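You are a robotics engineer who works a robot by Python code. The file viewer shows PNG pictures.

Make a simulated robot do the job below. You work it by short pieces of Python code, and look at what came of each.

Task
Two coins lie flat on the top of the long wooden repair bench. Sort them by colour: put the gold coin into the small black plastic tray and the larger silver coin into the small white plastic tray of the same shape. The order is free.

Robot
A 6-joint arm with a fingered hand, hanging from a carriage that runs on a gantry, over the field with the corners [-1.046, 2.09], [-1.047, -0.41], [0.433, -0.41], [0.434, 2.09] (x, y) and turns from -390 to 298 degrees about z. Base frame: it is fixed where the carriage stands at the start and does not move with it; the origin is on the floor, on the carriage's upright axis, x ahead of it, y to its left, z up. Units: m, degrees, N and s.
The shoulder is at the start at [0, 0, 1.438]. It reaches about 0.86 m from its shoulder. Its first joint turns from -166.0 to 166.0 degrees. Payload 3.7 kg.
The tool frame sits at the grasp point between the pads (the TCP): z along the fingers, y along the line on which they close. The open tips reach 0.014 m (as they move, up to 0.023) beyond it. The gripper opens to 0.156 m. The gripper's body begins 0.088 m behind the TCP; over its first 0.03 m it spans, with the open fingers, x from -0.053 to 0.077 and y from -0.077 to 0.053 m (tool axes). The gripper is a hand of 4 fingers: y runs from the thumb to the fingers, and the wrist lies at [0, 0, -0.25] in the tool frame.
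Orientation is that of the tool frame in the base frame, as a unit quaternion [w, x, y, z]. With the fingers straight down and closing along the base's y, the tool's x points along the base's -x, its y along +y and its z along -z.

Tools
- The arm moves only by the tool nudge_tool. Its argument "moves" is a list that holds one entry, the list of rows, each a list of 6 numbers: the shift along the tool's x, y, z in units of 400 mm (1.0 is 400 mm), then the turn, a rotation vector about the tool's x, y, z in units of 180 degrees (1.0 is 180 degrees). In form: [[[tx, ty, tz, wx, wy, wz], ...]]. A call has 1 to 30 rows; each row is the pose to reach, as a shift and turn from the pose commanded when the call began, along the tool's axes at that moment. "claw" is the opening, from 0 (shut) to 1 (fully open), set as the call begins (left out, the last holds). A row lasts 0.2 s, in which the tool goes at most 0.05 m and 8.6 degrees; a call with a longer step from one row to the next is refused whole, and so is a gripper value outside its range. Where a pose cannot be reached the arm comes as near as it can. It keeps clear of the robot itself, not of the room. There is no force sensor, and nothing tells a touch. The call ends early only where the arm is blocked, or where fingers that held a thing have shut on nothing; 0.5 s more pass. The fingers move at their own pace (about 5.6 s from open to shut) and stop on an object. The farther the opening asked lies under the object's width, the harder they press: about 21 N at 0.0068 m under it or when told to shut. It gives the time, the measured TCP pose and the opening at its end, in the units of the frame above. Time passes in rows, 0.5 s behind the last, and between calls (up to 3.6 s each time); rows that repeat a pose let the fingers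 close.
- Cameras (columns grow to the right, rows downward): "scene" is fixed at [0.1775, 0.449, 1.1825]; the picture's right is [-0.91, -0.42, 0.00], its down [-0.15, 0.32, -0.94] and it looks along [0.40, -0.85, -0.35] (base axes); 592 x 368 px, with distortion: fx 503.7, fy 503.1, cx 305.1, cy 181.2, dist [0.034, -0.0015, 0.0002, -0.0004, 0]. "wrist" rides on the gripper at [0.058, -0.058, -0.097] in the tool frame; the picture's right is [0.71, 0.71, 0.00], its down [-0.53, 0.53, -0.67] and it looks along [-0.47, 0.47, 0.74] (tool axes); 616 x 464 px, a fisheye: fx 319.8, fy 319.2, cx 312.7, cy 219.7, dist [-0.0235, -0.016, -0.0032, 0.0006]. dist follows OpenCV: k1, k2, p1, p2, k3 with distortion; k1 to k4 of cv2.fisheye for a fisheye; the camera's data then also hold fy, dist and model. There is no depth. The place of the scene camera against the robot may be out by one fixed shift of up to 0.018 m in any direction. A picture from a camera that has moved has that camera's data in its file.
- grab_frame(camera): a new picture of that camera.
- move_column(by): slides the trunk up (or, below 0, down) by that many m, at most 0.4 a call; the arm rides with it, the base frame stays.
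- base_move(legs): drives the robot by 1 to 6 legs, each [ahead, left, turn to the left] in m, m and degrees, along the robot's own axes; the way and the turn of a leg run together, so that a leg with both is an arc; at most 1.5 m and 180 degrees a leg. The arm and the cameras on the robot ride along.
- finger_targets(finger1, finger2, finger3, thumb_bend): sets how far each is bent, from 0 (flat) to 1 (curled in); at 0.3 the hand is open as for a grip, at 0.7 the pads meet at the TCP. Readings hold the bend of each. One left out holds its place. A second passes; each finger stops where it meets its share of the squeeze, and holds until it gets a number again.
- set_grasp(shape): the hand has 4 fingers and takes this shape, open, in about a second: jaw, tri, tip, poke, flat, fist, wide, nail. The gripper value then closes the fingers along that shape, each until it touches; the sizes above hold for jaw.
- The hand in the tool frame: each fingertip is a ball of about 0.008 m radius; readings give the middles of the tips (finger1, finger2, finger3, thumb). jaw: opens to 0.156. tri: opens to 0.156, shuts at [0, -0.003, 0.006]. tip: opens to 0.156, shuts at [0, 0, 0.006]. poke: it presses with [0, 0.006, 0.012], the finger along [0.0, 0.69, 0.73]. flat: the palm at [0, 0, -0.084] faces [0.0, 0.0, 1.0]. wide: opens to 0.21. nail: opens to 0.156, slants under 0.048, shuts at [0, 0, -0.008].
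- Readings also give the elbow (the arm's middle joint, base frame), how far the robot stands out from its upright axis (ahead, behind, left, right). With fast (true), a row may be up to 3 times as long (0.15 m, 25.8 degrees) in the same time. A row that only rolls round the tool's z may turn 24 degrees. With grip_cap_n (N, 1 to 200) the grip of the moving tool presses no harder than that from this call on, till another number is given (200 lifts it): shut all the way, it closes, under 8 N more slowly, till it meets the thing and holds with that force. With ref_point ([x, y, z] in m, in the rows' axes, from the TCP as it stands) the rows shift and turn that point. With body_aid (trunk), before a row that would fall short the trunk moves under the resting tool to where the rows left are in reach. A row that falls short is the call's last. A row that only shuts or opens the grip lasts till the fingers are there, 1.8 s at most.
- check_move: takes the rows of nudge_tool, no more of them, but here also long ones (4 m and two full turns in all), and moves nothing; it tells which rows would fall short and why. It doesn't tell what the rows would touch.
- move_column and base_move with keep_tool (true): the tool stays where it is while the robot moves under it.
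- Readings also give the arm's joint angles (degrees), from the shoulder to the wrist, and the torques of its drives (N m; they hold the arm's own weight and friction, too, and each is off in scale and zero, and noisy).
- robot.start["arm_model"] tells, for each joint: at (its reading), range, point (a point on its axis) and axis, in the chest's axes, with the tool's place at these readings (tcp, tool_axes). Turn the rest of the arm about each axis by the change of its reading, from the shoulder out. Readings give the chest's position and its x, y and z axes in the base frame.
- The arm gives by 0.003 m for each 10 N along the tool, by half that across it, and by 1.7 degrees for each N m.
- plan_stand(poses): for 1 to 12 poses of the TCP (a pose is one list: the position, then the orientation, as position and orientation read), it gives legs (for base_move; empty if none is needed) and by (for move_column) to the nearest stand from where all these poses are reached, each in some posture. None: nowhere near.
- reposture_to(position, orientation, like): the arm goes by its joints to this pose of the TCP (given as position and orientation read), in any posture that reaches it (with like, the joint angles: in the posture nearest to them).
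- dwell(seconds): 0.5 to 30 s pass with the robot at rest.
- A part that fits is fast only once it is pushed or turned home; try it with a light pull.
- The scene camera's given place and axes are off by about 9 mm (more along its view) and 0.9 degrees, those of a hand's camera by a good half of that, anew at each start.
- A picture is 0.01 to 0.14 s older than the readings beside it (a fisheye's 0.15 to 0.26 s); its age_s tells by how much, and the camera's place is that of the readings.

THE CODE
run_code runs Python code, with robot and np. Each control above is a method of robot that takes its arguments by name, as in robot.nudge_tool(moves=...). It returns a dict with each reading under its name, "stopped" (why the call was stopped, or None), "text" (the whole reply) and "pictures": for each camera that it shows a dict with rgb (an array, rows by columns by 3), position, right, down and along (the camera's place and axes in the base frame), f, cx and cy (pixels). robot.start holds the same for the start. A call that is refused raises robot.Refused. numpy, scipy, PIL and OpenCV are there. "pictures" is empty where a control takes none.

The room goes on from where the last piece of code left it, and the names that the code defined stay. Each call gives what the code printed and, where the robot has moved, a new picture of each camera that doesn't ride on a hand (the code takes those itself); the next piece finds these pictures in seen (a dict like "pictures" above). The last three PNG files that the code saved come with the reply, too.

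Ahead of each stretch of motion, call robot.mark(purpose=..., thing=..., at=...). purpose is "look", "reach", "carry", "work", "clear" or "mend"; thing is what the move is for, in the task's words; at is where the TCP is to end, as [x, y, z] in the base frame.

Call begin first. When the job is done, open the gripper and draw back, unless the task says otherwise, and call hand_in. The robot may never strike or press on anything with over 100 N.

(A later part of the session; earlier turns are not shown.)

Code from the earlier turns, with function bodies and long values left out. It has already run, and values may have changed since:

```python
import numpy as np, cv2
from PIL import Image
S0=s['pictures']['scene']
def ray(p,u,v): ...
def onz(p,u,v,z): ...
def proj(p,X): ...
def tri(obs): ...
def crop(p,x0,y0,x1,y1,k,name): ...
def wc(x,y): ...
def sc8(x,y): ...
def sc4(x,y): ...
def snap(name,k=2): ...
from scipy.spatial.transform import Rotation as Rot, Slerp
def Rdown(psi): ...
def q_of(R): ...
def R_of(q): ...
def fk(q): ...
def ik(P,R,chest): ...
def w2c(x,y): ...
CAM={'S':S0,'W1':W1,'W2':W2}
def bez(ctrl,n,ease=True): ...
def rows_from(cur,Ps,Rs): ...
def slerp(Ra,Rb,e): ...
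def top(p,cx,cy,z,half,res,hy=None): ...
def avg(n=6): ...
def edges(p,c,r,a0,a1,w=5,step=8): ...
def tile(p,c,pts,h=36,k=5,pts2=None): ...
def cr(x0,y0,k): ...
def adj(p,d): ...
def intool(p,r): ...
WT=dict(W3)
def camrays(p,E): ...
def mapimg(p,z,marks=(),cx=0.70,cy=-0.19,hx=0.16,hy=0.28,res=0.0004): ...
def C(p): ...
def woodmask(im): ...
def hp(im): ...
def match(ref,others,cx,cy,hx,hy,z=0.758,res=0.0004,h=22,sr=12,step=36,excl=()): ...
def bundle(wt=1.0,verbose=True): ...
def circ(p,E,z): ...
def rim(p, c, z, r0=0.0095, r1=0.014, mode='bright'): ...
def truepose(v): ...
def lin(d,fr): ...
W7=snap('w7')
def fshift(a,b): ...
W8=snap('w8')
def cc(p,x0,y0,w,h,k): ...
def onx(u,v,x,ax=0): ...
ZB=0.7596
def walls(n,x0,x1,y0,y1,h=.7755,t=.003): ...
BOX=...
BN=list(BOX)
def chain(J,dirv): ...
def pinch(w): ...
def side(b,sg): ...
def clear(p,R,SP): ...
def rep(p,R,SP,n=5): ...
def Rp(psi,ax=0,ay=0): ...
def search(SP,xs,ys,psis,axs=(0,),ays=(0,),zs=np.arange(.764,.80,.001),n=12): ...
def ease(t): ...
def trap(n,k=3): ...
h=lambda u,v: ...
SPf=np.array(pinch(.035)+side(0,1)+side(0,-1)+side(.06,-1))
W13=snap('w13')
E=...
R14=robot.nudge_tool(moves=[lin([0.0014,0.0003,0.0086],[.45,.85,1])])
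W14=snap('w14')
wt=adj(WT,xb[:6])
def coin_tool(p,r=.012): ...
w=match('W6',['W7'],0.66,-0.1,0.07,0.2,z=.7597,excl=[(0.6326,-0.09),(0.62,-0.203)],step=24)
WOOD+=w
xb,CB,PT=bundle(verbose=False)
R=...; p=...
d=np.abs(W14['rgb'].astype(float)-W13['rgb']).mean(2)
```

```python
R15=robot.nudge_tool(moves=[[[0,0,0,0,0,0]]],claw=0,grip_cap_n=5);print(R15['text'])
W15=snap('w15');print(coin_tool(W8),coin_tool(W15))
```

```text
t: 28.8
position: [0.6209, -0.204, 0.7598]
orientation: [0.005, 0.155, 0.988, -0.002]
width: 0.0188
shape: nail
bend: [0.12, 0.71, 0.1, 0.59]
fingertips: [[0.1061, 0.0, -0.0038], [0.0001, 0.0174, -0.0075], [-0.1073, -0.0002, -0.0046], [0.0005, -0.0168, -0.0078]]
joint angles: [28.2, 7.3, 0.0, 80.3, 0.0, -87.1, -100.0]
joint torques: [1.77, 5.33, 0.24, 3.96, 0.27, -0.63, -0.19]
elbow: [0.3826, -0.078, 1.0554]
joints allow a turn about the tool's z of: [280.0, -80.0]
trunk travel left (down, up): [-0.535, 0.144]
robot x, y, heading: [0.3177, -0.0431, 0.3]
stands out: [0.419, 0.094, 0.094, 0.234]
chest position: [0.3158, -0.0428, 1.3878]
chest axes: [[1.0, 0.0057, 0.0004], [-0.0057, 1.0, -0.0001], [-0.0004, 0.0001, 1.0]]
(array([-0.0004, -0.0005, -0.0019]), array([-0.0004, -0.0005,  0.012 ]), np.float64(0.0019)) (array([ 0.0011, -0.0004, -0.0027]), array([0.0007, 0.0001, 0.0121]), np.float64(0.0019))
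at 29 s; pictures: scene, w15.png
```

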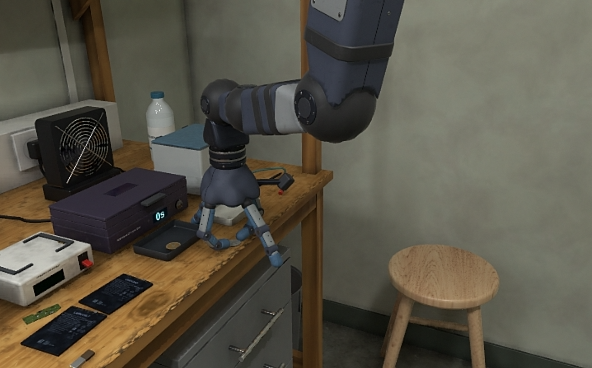

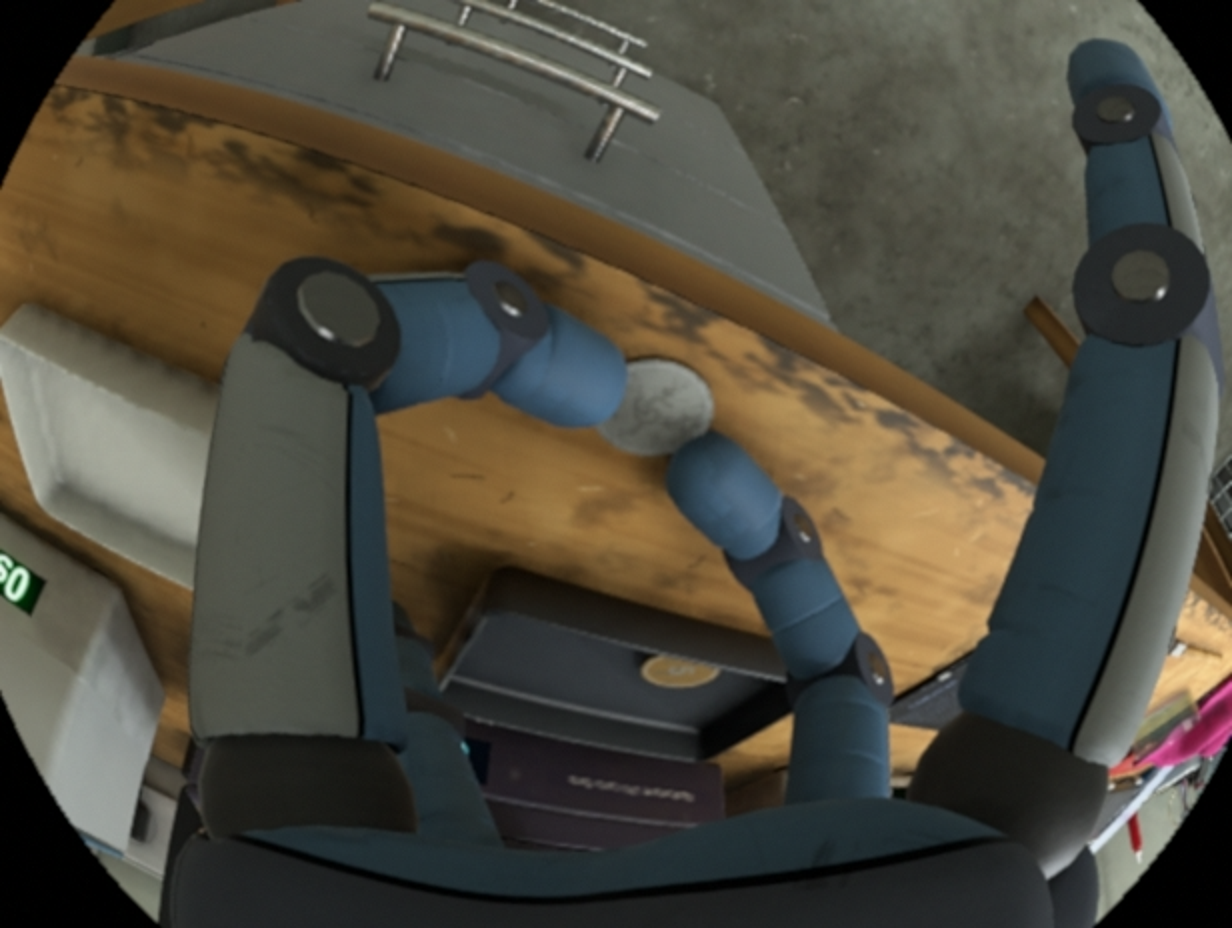

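```python
robot.mark(purpose='carry',thing='silver coin',at=[0.682,-0.311,0.768])
R16=robot.nudge_tool(moves=[lin([0,0,-0.04],[.2,.4,.6,.8,1])]);print(R16['text'])
W16=snap('w16');print(coin_tool(W16))
```

```text
t: 30.3
position: [0.6174, -0.2016, 0.7985]
orientation: [0.0, 0.157, 0.988, 0.0]
width: 0.0187
shape: nail
bend: [0.22, 0.71, 0.16, 0.59]
fingertips: [[0.0953, -0.001, 0.0023], [0.0001, 0.0174, -0.0075], [-0.1011, -0.0003, -0.001], [0.0005, -0.0168, -0.0078]]
joint angles: [28.1, 6.6, 0.0, 89.7, -0.4, -96.4, -99.4]
joint torques: [1.44, 7.96, 0.36, 5.54, 0.4, -0.1, -0.3]
elbow: [0.3804, -0.0763, 1.0551]
joints allow a turn about the tool's z of: [270.0, -70.0]
trunk travel left (down, up): [-0.535, 0.144]
robot x, y, heading: [0.3177, -0.0431, 0.3]
stands out: [0.411, 0.094, 0.094, 0.231]
chest position: [0.3154, -0.0427, 1.3878]
chest axes: [[1.0, 0.0057, 0.0], [-0.0057, 1.0, 0.0], [0.0, 0.0, 1.0]]
(array([ 0.0004,  0.0009, -0.0011]), array([0.0008, 0.0004, 0.0119]), np.float64(0.0024))
at 30 s; pictures: scene, w16.png
```

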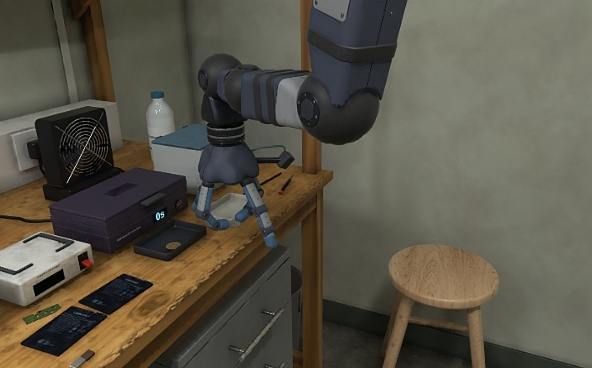

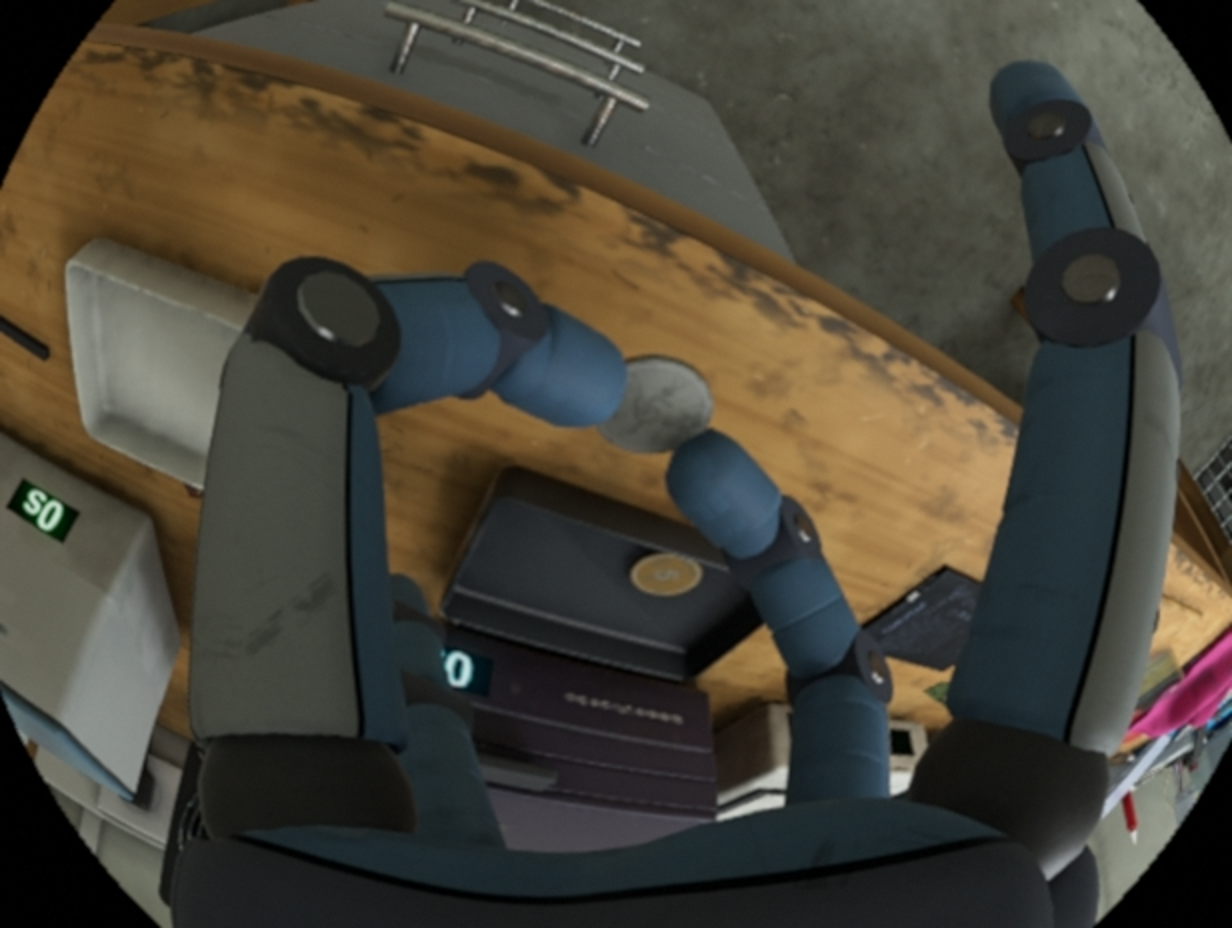

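```python
c16=C(W16)
print('cleaner corner',tri([(c16,*h(150,514)),(CB['S'],*sc8(748,128)),(CB['W2'],*w2c(72,465))]))
print('cleaner top',tri([(CB['S'],502/2.5,373/2.5),(CB['W2'],*h(434,534))]))
print('wht corners',onz(c16,*h(68,264),.775),onz(c16,*h(84,435),.775),'edge',onz(c16,*h(300,88),ZB),onz(c16,*h(600,188),ZB))
BOX['bench']=(.598,1.2,-.62,1,.7,ZB);BA=np.array([BOX[k] for k in BN]);BL=BA[:,0::2];BH=BA[:,1::2]
SPs=np.array(pinch(.02)+pinch(.032)+side(0,1)+side(.12,1)+side(.22,1)+side(0,-1)+side(.08,-1)+side(.17,-1))
need=np.array([.010 if k in('purple','handle','pbtn','wdev','red','clean','post') else .002 for k in BN])
for ays in((0,),(-6,-4,-2,2,4,6)):
  for x0 in(.678,.684,.69):
    print(ays,x0);search(SPs,[x0],np.arange(-.325,-.297,.002),[-7,-4,-1],ays=ays,zs=np.arange(.762,.791,.001))
```

```text
cleaner corner (array([ 0.78221119, -0.3438669 ,  0.76541159]), [np.float64(0.001060824763860783), np.float64(0.0009633590610304087), np.float64(0.0005087212432244704)])
cleaner top (array([ 0.77930388, -0.3432296 ,  0.87015544]), [np.float64(0.0019627229014579947), np.float64(0.0019627229014582393)])
wht corners [ 0.65884594 -0.36410012  0.775     ] [ 0.73354838 -0.36644107  0.775     ] edge [ 0.59678124 -0.29953994  0.7596    ] [ 0.5944675  -0.22432715  0.7596    ]
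(0,) 0.678
(0.7695, 0.678, -0.307, -7, 0, 0)
(0.7695, 0.678, -0.313, -4, 0, 0)
(0.7695, 0.678, -0.317, -1, 0, 0)
(0,) 0.684
(0.7695, 0.684, -0.307, -7, 0, 0)
(0.7695, 0.684, -0.313, -4, 0, 0)
(0.7695, 0.684, -0.317, -1, 0, 0)
(0,) 0.69
(0.7723, 0.69, -0.307, -7, 0, 0)
(0.7722, 0.69, -0.313, -4, 0, 0)
(0.7721, 0.69, -0.319, -1, 0, 0)
(-6, -4, -2, 2, 4, 6) 0.678
(0.7649, 0.678, -0.309, -7, 0, -4)
(0.7648, 0.678, -0.311, -4, 0, -6)
(0.7648, 0.678, -0.311, -1, 0, -6)
(-6, -4, -2, 2, 4, 6) 0.684
(0.7723, 0.684, -0.307, -7, 0, -2)
(0.7719, 0.684, -0.313, -4, 0, -2)
(0.7709, 0.684, -0.321, -1, 0, -2)
(-6, -4, -2, 2, 4, 6) 0.69
(0.7731, 0.69, -0.307, -7, 0, 2)
(0.7731, 0.69, -0.313, -4, 0, 2)
(0.7731, 0.69, -0.317, -1, 0, 2)
at 30 s; pictures: none, as the robot has not moved
```

```python
Rw=Rp(-3.5,0,-4)
print(rep([.678,-.311,.7655],Rw,SPs,9))
cur=dict(R16);cur['position']=np.array([0.6185,-0.2025,0.7988])
n=12
Ps,e=bez([cur['position'],[0.632,-0.29,0.802],[0.64,-0.312,0.80],[0.676,-0.311,0.799],[0.678,-0.311,0.786]],n)
er=np.r_[trap(8),np.ones(n-8)]
Rs=slerp(R_of(cur['orientation']),Rw,er)
for p,R in zip(Ps,Rs): print(p.round(3),rep(p,R,SPs,3))
rows=rows_from(cur,Ps,Rs)
print(robot.check_move(moves=[rows+rows_from(cur,[np.array([.678,-.311,.764])],[Rw])])['text'])
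```

```text
[('whtfloor', 2.7), ('whtR', 3.1), ('whtL', 3.8), ('bench', 4.0), ('whtF', 6.5), ('chip', 7.8), ('clean', 15.4), ('purple', 16.1), ('whtB', 28.0)]
[ 0.619 -0.205  0.799] [('blkR', 22.2), ('whtL', 23.1), ('whtB', 26.3)]
[ 0.62  -0.212  0.799] [('whtL', 21.5), ('whtB', 24.1), ('blkR', 25.7)]
[ 0.622 -0.223  0.799] [('whtL', 19.9), ('whtB', 21.6), ('blkR', 31.6)]
[ 0.624 -0.237  0.8  ] [('whtL', 20.0), ('whtB', 20.7), ('purple', 32.6)]
[ 0.628 -0.254  0.8  ] [('whtB', 21.6), ('whtL', 23.2), ('purple', 28.5)]
[ 0.633 -0.271  0.8  ] [('whtB', 22.8), ('purple', 23.3), ('whtL', 30.6)]
[ 0.64  -0.288  0.8  ] [('purple', 16.5), ('whtB', 24.1), ('whtF', 27.8)]
[ 0.65  -0.301  0.799] [('purple', 13.0), ('whtF', 23.6), ('whtB', 27.1)]
[ 0.662 -0.308  0.797] [('purple', 14.9), ('clean', 18.2), ('whtF', 20.6)]
[ 0.672 -0.311  0.793] [('clean', 15.7), ('purple', 16.4), ('whtF', 18.7)]
[ 0.677 -0.311  0.788] [('clean', 15.4), ('purple', 16.2), ('bench', 16.3)]
[ 0.678 -0.311  0.786] [('bench', 14.1), ('clean', 15.4), ('whtF', 15.9)]
would fall short: row 6, 7, 8, 9, 10, 11, 12, 13 (row 6: the arm can't take that pose from this posture; short by 0.011 m and 1.0 degrees; another posture of the arm reaches the last pose; with body_aid the robot looks for a place from which the rows are in reach)
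fingertips at the last pose, as now bent (base frame): [[0.585, -0.305, 0.754], [0.679, -0.293, 0.77], [0.78, -0.316, 0.77], [0.678, -0.327, 0.77]]
at 30 s; pictures: scene
```

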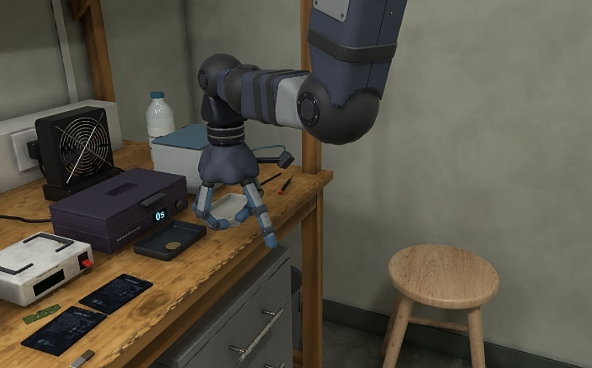

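```python
def Rl(p,psi,t):
    az=np.arctan2(p[1]+.043,p[0]-.316);return Rot.from_rotvec(np.radians(t)*np.array([np.sin(az),-np.cos(az),0]))*Rdown(psi)
for t in(0,2,3,4):
  for y in(-.310,-.312):
    p=np.array([.678,y,.766]);print(t,y,rep(p,Rl(p,-3.5,t),SPs,8))
psi0=-2*np.degrees(np.arctan2(.157,.988))
cur['orientation']=q_of(Rdown(psi0))
Rs=[Rl(p,psi0+(-3.5-psi0)*x,3*x) for p,x in zip(Ps,er)]
print([rep(p,R,SPs,1)[0] for p,R in zip(Ps,Rs)])
rows=rows_from(cur,Ps,Rs)
print(robot.check_move(moves=[rows+rows_from(cur,[np.array([.678,-.311,z]) for z in(.78,.772,.765)],[Rs[-1]]*3)])['text'])
for p,R in zip(Ps,Rs): print(ik(p,R,np.array([.3155,-.0427,1.3878]))[0].tolist())
```

```text
0 -0.31 [('bench', -1.5), ('whtfloor', 3.2), ('whtL', 3.4), ('whtR', 4.2), ('chip', 4.8), ('whtF', 7.5), ('purple', 15.1), ('clean', 16.4)]
0 -0.312 [('bench', -1.5), ('whtR', 2.7), ('whtfloor', 3.2), ('chip', 4.8), ('whtL', 5.0), ('whtF', 7.5), ('clean', 14.4), ('purple', 17.0)]
2 -0.31 [('bench', 1.4), ('whtL', 2.6), ('whtfloor', 2.7), ('whtR', 5.0), ('chip', 6.2), ('whtF', 7.3), ('purple', 14.5), ('clean', 16.7)]
2 -0.312 [('bench', 1.4), ('whtfloor', 2.7), ('whtR', 3.5), ('whtL', 4.3), ('chip', 6.2), ('whtF', 7.3), ('clean', 14.7), ('purple', 16.5)]
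3 -0.31 [('whtL', 2.2), ('whtfloor', 2.5), ('bench', 2.9), ('whtR', 5.4), ('chip', 6.8), ('whtF', 7.2), ('purple', 14.2), ('clean', 16.8)]
3 -0.312 [('whtfloor', 2.5), ('bench', 2.9), ('whtR', 3.9), ('whtL', 3.9), ('chip', 6.8), ('whtF', 7.2), ('clean', 14.8), ('purple', 16.2)]
4 -0.31 [('whtL', 1.9), ('whtfloor', 2.3), ('bench', 4.4), ('whtR', 5.8), ('whtF', 7.0), ('chip', 7.5), ('purple', 13.9), ('clean', 17.0)]
4 -0.312 [('whtfloor', 2.3), ('whtL', 3.5), ('whtR', 4.3), ('bench', 4.4), ('whtF', 7.0), ('chip', 7.5), ('clean', 15.0), ('purple', 15.9)]
[('blkR', 22.2), ('whtL', 21.2), ('whtL', 19.3), ('whtL', 18.9), ('whtB', 20.1), ('whtB', 20.8), ('purple', 16.0), ('purple', 12.4), ('purple', 14.4), ('purple', 15.6), ('purple', 15.3), ('purple', 15.2)]
every row is in reach
fingertips at the last pose, as now bent (base frame): [[0.584, -0.305, 0.757], [0.68, -0.293, 0.771], [0.78, -0.316, 0.769], [0.678, -0.327, 0.772]]
[28.1, 6.9, 89.4, 0.0, -96.1, -100.9]
[29.0, 7.3, 88.9, 0.0, -95.7, -103.4]
[30.4, 8.2, 87.9, 0.0, -95.0, -107.3]
[32.2, 9.5, 86.2, 0.0, -94.2, -111.4]
[34.0, 11.2, 83.9, 0.0, -93.1, -115.7]
[35.7, 13.3, 81.0, 0.0, -91.8, -119.8]
[37.1, 15.9, 77.2, 0.1, -90.2, -122.8]
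[37.7, 18.9, 72.5, -0.0, -88.3, -124.2]
[37.5, 21.8, 67.4, -0.0, -86.2, -124.0]
[36.9, 23.9, 63.2, -0.0, -84.0, -123.4]
[36.6, 25.0, 60.3, -0.0, -82.3, -123.1]
[36.5, 25.3, 59.3, -0.0, -81.6, -123.0]
at 30 s; pictures: scene
```

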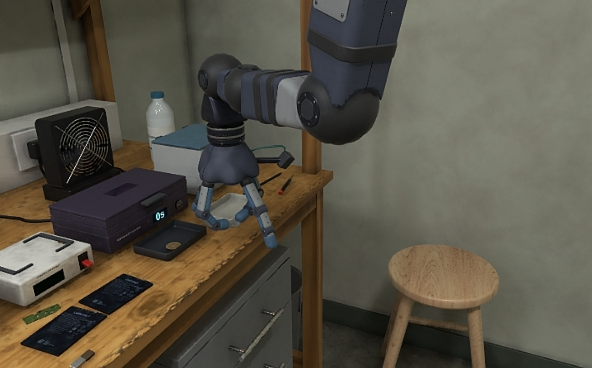

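```python
robot.mark(purpose='carry',thing='silver coin',at=[0.678,-0.312,0.766])
R17=robot.nudge_tool(moves=[rows]);print(R17['text'])
W17=snap('w17')
CAM['W17']=W17;CAM['W16']=W16
w=match('W13',['W16','W17'],0.66,-0.28,0.07,0.2,z=.7597,excl=[(0.62,-0.203)],step=28);print(len(w),sum('W17' in o for o in w));WOOD+=w
xb,CB,PT=bundle(verbose=False)
p,R=truepose('W17');print(p.round(4),R.apply([0,0,1]).round(3),rep([p[0],p[1],.766],R,SPs,8))
Image.fromarray(mapimg(CB['W17'],0.775,[(p[0],p[1],-3.5)])).save('m.png')
```

```text
t: 33.0
position: [0.6765, -0.3104, 0.7838]
orientation: [0.02, 0.03, 0.999, -0.016]
width: 0.0183
shape: nail
bend: [0.24, 0.71, 0.16, 0.59]
fingertips: [[0.0936, 0.0001, 0.0027], [0.0001, 0.0174, -0.0075], [-0.1011, -0.0003, -0.001], [-0.0006, -0.0177, -0.0072]]
joint angles: [36.5, 25.3, 0.0, 58.7, 1.5, -81.2, -124.2]
joint torques: [1.42, 12.86, 0.08, 5.49, 0.49, 0.08, -0.23]
elbow: [0.4569, -0.1464, 1.0996]
joints allow a turn about the tool's z of: [290.0, -50.0]
trunk travel left (down, up): [-0.535, 0.144]
robot x, y, heading: [0.3177, -0.0431, 0.3]
stands out: [0.473, 0.094, 0.094, 0.344]
chest position: [0.3154, -0.0426, 1.3878]
chest axes: [[1.0, 0.0057, 0.0], [-0.0057, 1.0, 0.0], [0.0, 0.0, 1.0]]
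25 13
cost 153.36520575607682 1013 wrist [-0.0028  0.0028  0.0022 -0.0026 -0.0094  0.0009] r 0.0086 Z 0.7595 0.0004
[ 0.6767 -0.3114  0.7852] [ 0.038 -0.032 -0.999] [('bench', 2.5), ('whtfloor', 2.5), ('whtL', 3.4), ('whtR', 4.4), ('chip', 5.5), ('whtF', 6.0), ('clean', 15.4), ('purple', 15.7)]
at 33 s; pictures: scene, w17.png, m.png
```

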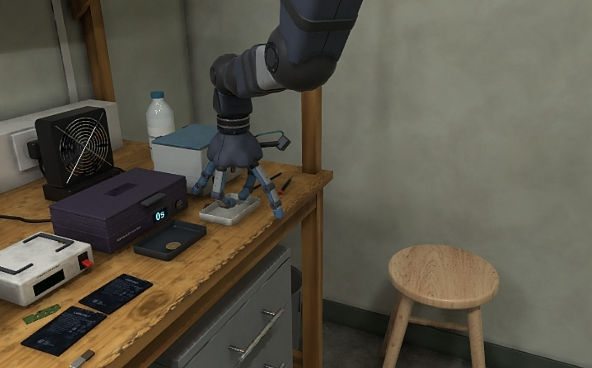

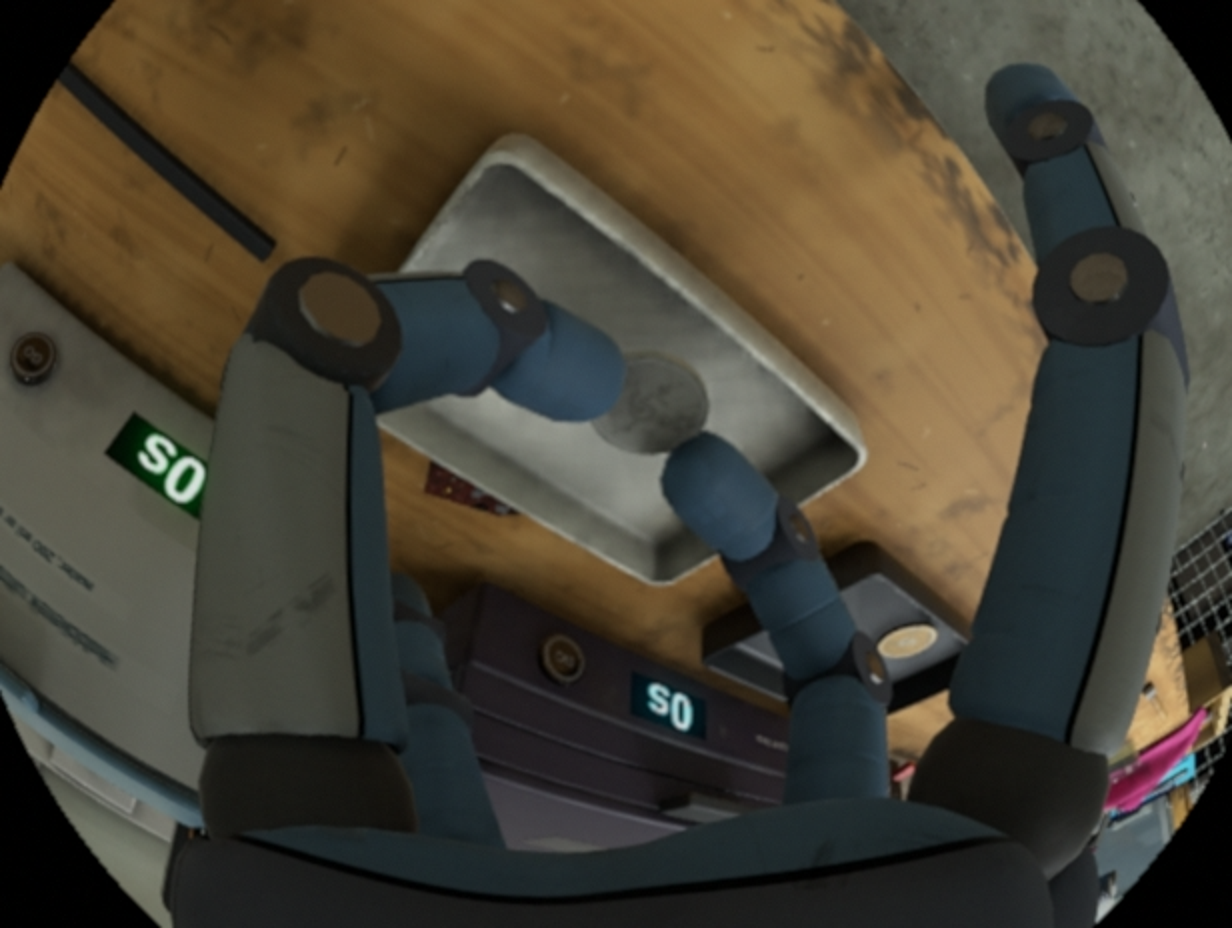

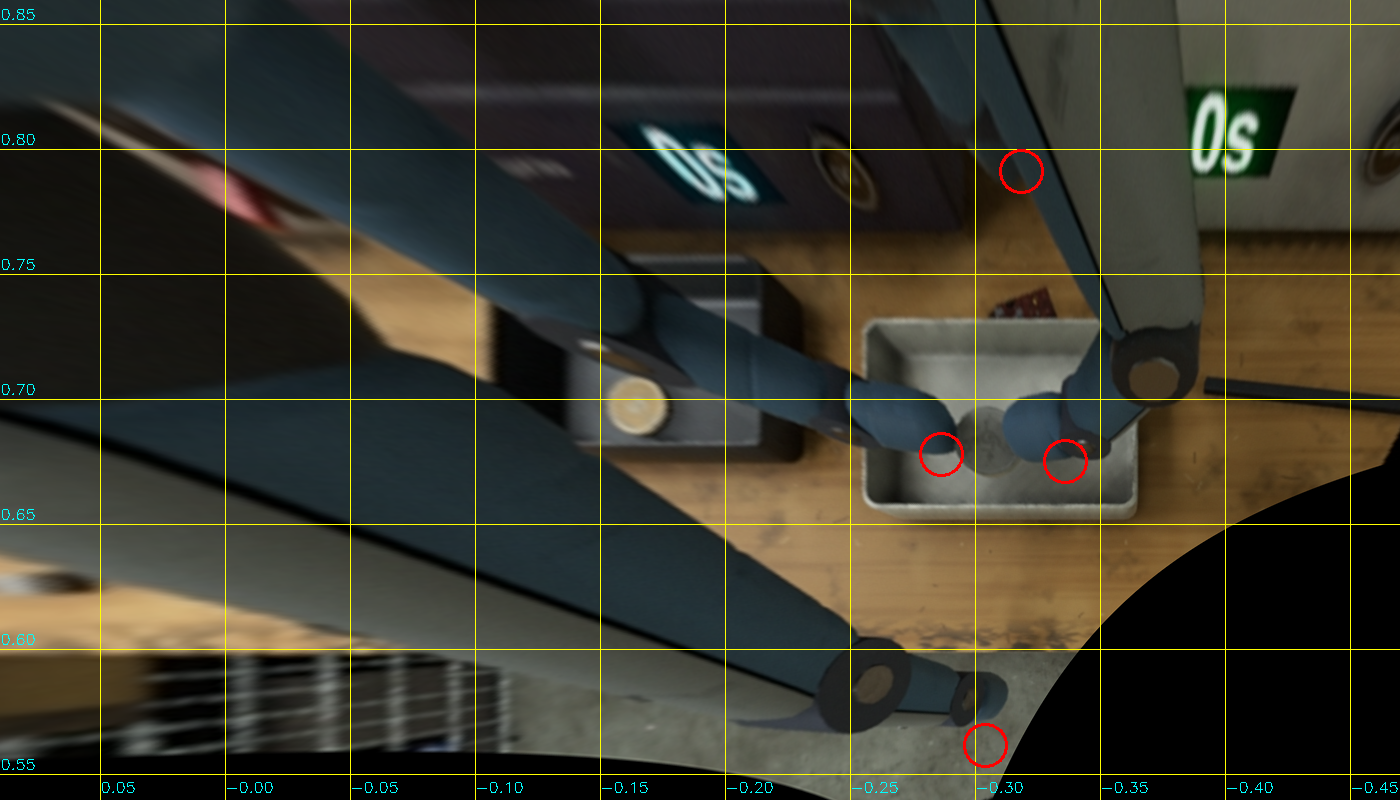

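```python
cur=dict(R17);cur['position']=p.copy()
Ps,e=bez([p,[0.6778,-0.3114,0.7660]],4)
R18=robot.nudge_tool(moves=[rows_from(cur,Ps,[R_of(cur['orientation'])]*4)]);print(R18['text'])
if R18['stopped'] is None:
    robot.mark(purpose='clear',thing='silver coin',at=[0.50,-0.33,0.87])
    R19=robot.nudge_tool(moves=[[[0,0,0,0,0,0]]],claw=0.033/0.156);print(R19['text'])
W19=snap('w19')
```

```text
t: 34.3
position: [0.6799, -0.3105, 0.7656]
orientation: [0.02, 0.03, 0.999, -0.017]
width: 0.0178
shape: nail
bend: [0.24, 0.71, 0.16, 0.59]
fingertips: [[0.0936, 0.0001, 0.0027], [0.0001, 0.0174, -0.0075], [-0.1011, -0.0003, -0.001], [0.0, -0.0169, -0.0076]]
joint angles: [36.4, 27.0, 0.0, 51.7, 0.9, -75.8, -123.5]
joint torques: [1.26, 13.48, 0.37, 4.72, 0.34, 0.1, -0.2]
elbow: [0.4667, -0.1502, 1.1012]
joints allow a turn about the tool's z of: [290.0, -50.0]
trunk travel left (down, up): [-0.535, 0.144]
robot x, y, heading: [0.3177, -0.0431, 0.3]
stands out: [0.475, 0.094, 0.094, 0.344]
chest position: [0.3155, -0.0426, 1.3878]
chest axes: [[1.0, 0.0057, 0.0], [-0.0057, 1.0, 0.0], [0.0, 0.0, 1.0]]
t: 35.8
position: [0.6802, -0.3104, 0.7661]
orientation: [0.019, 0.031, 0.999, -0.016]
width: 0.0319
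shape: nail
bend: [0.07, 0.68, 0.07, 0.55]
fingertips: [[0.1106, 0.0009, -0.0073], [-0.0001, 0.0243, -0.0088], [-0.1128, -0.0001, -0.008], [0.0002, -0.0241, -0.0083]]
joint angles: [36.4, 27.0, 0.0, 51.8, 1.0, -75.9, -123.5]
joint torques: [1.48, 12.49, 0.14, 5.21, 0.39, -0.02, -0.22]
elbow: [0.4667, -0.1502, 1.1012]
joints allow a turn about the tool's z of: [290.0, -50.0]
trunk travel left (down, up): [-0.535, 0.144]
robot x, y, heading: [0.3177, -0.0431, 0.3]
stands out: [0.486, 0.094, 0.094, 0.345]
chest position: [0.3155, -0.0426, 1.3878]
chest axes: [[1.0, 0.0057, 0.0001], [-0.0057, 1.0, 0.0], [-0.0001, 0.0, 1.0]]
at 36 s; pictures: scene, w19.png
```

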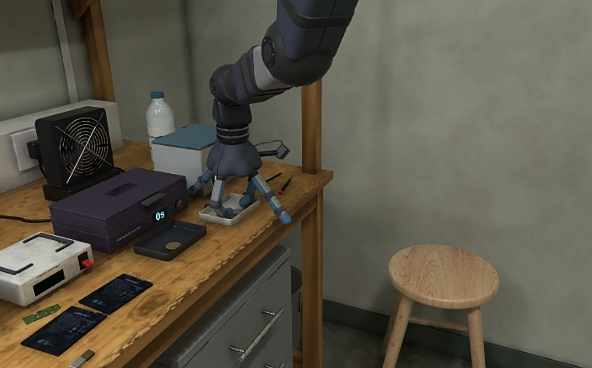

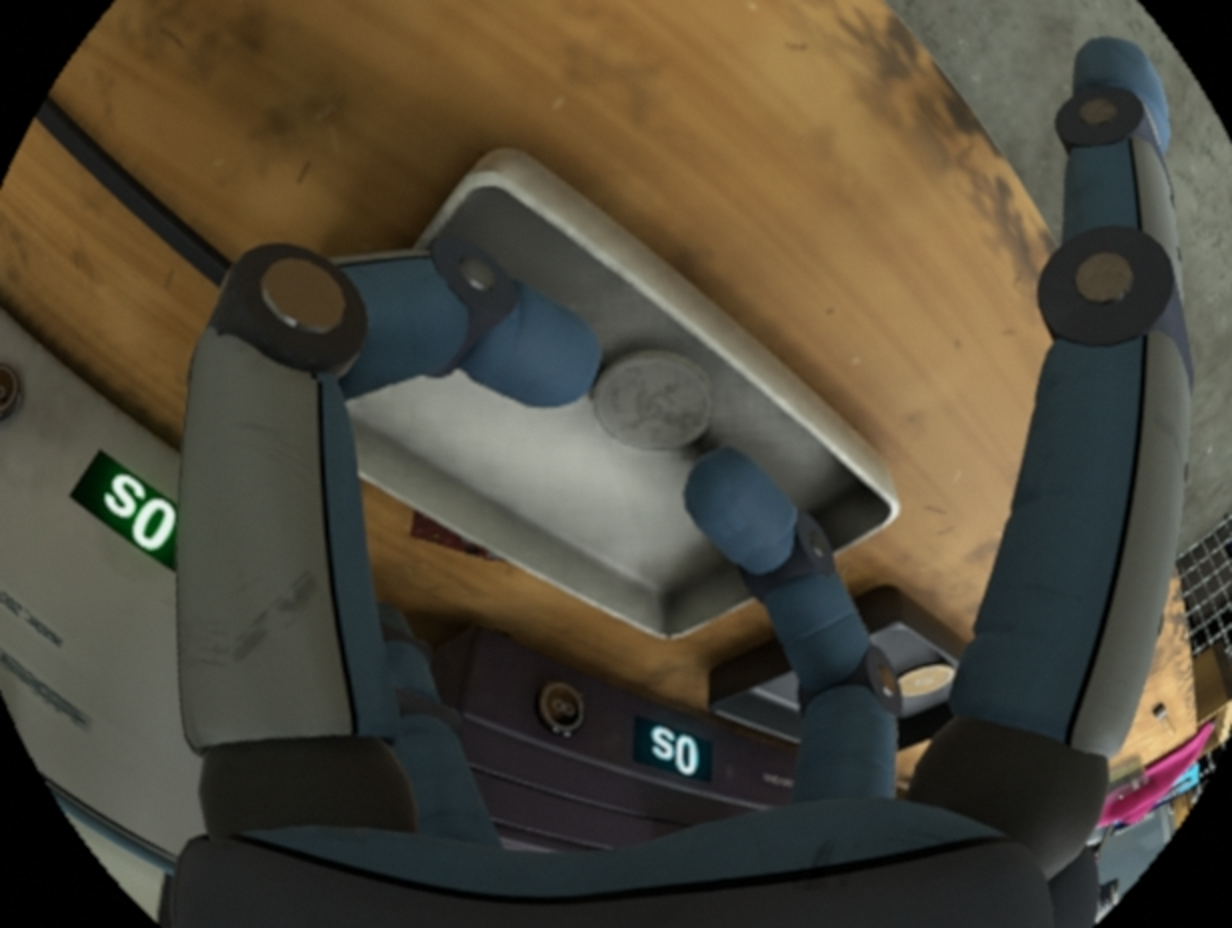

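```python
robot.mark(purpose='clear',thing='silver coin',at=[0.54,-0.33,0.875])
cur=dict(R19);p0=np.array([0.6785,-0.311,0.766]);cur['position']=p0
Ps,e=bez([p0,p0+[0,0,.04],[0.662,-0.312,0.825]],5)
Ra=R_of(cur['orientation']);print(min(rep(p,Ra,SPf,1)[0][1] for p in Ps))
R20=robot.nudge_tool(moves=[rows_from(cur,Ps,[Ra]*5)]);print(R20['position'],R20['stopped'])
cur=R20
Ps,e=bez([cur['position'],[0.62,-0.315,0.87],[0.54,-0.33,0.875]],14)
rows=rows_from(cur,Ps,[Rl(p,-3.5,3*(1-x)) for p,x in zip(Ps,e)])
t=robot.check_move(moves=[rows])['text'];print(t)
if t.startswith('every') and R20['stopped'] is None:
    R21=robot.nudge_tool(moves=[rows],claw=0.75);print(R21['text'])
W21=snap('w21')
SF=robot.grab_frame(camera='scene')['pictures']['scene']
Image.fromarray(np.vstack([cv2.resize(p['rgb'][160:368,0:340],None,fx=3,fy=3,interpolation=cv2.INTER_CUBIC) for p in (S0,SF)])).save('cmp.png')
```

```text
6.2
[0.6628, -0.3115, 0.8248] None
every row is in reach
fingertips at the last pose, as now bent (base frame): [[0.428, -0.324, 0.884], [0.542, -0.306, 0.882], [0.655, -0.337, 0.885], [0.539, -0.355, 0.882]]
t: 40.4
position: [0.5408, -0.3304, 0.8747]
orientation: [0.002, 0.029, 1.0, 0.0]
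width: 0.1156
shape: nail
bend: [0.04, 0.4, 0.01, 0.41]
fingertips: [[0.1129, 0.0002, -0.01], [0.0001, 0.0667, 0.0063], [-0.1154, 0.0, -0.0111], [0.0001, -0.066, 0.0064]]
joint angles: [52.4, 12.1, 0.0, 98.8, 0.6, -110.8, -139.2]
joint torques: [1.73, 9.62, 0.15, 4.75, 0.23, 0.03, -0.18]
elbow: [0.3781, -0.1244, 1.0653]
joints allow a turn about the tool's z of: [310.0, -30.0]
trunk travel left (down, up): [-0.535, 0.144]
robot x, y, heading: [0.3177, -0.0431, 0.3]
stands out: [0.35, 0.094, 0.094, 0.377]
chest position: [0.3154, -0.0426, 1.3878]
chest axes: [[1.0, 0.0057, 0.0], [-0.0057, 1.0, 0.0], [0.0, 0.0, 1.0]]
at 40 s; pictures: scene, w21.png, cmp.png
```

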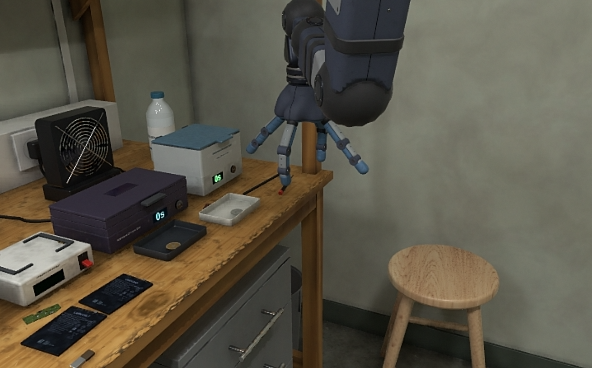

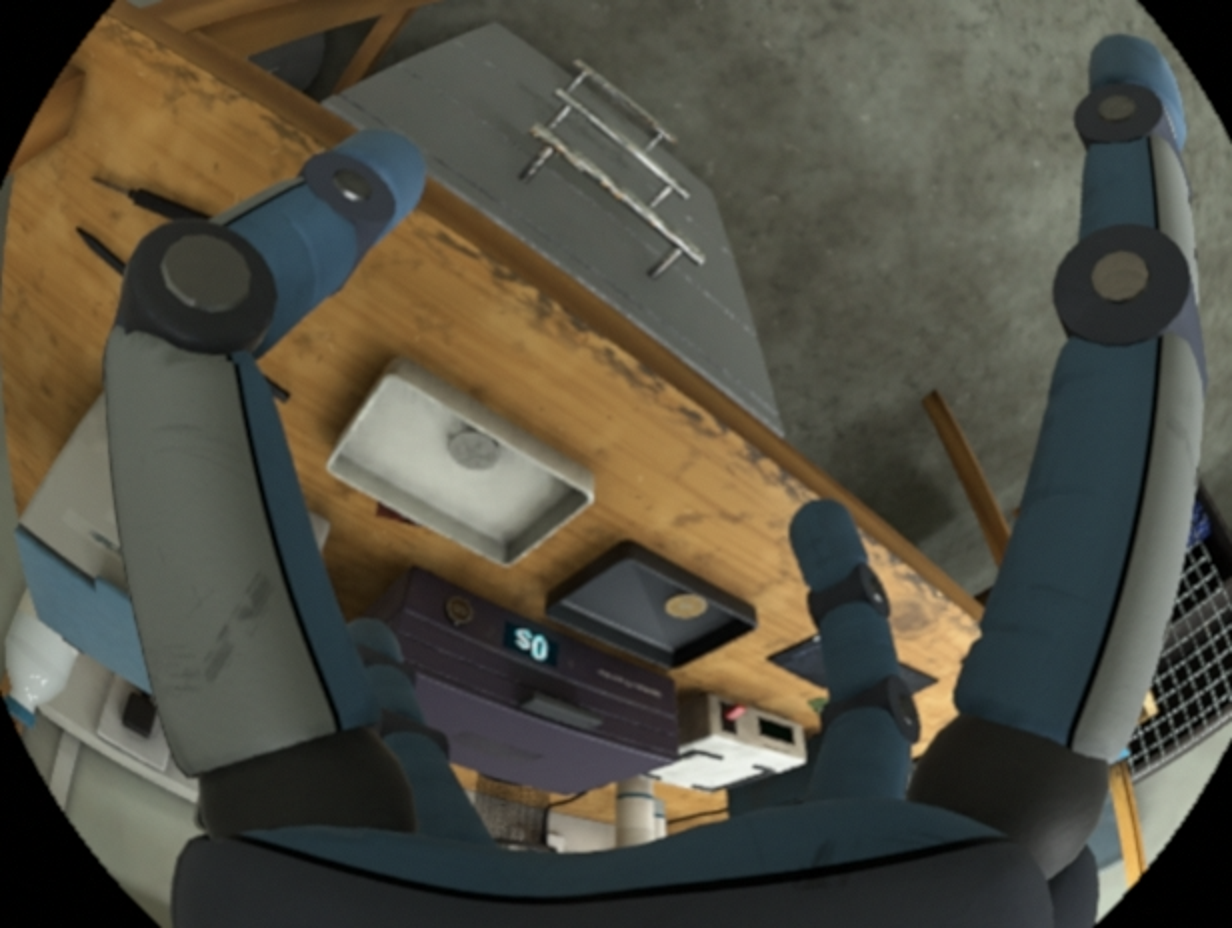

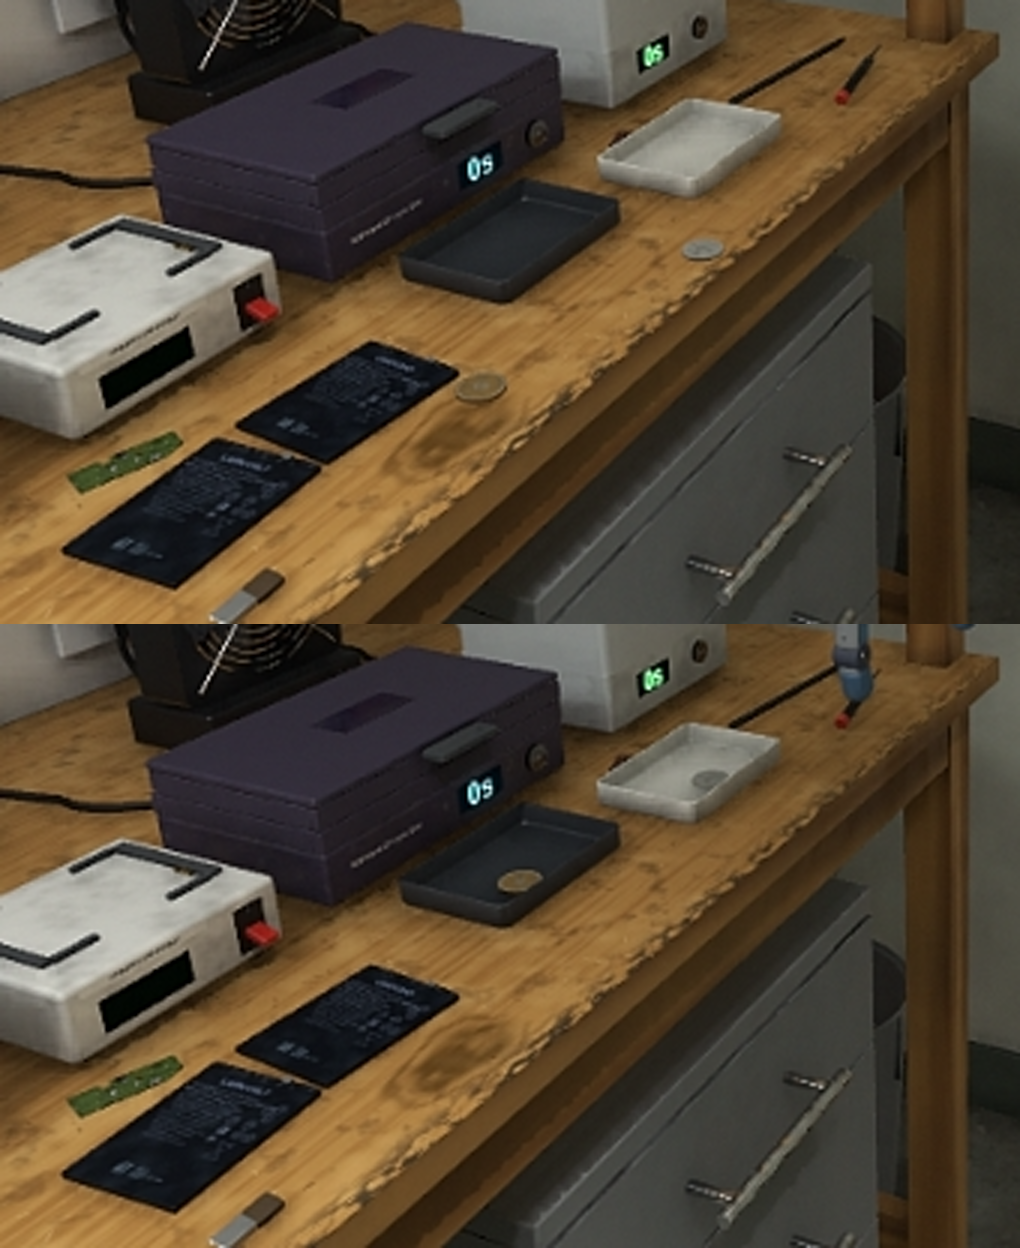

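Request:
hand_in()

```text
Handed in.
```

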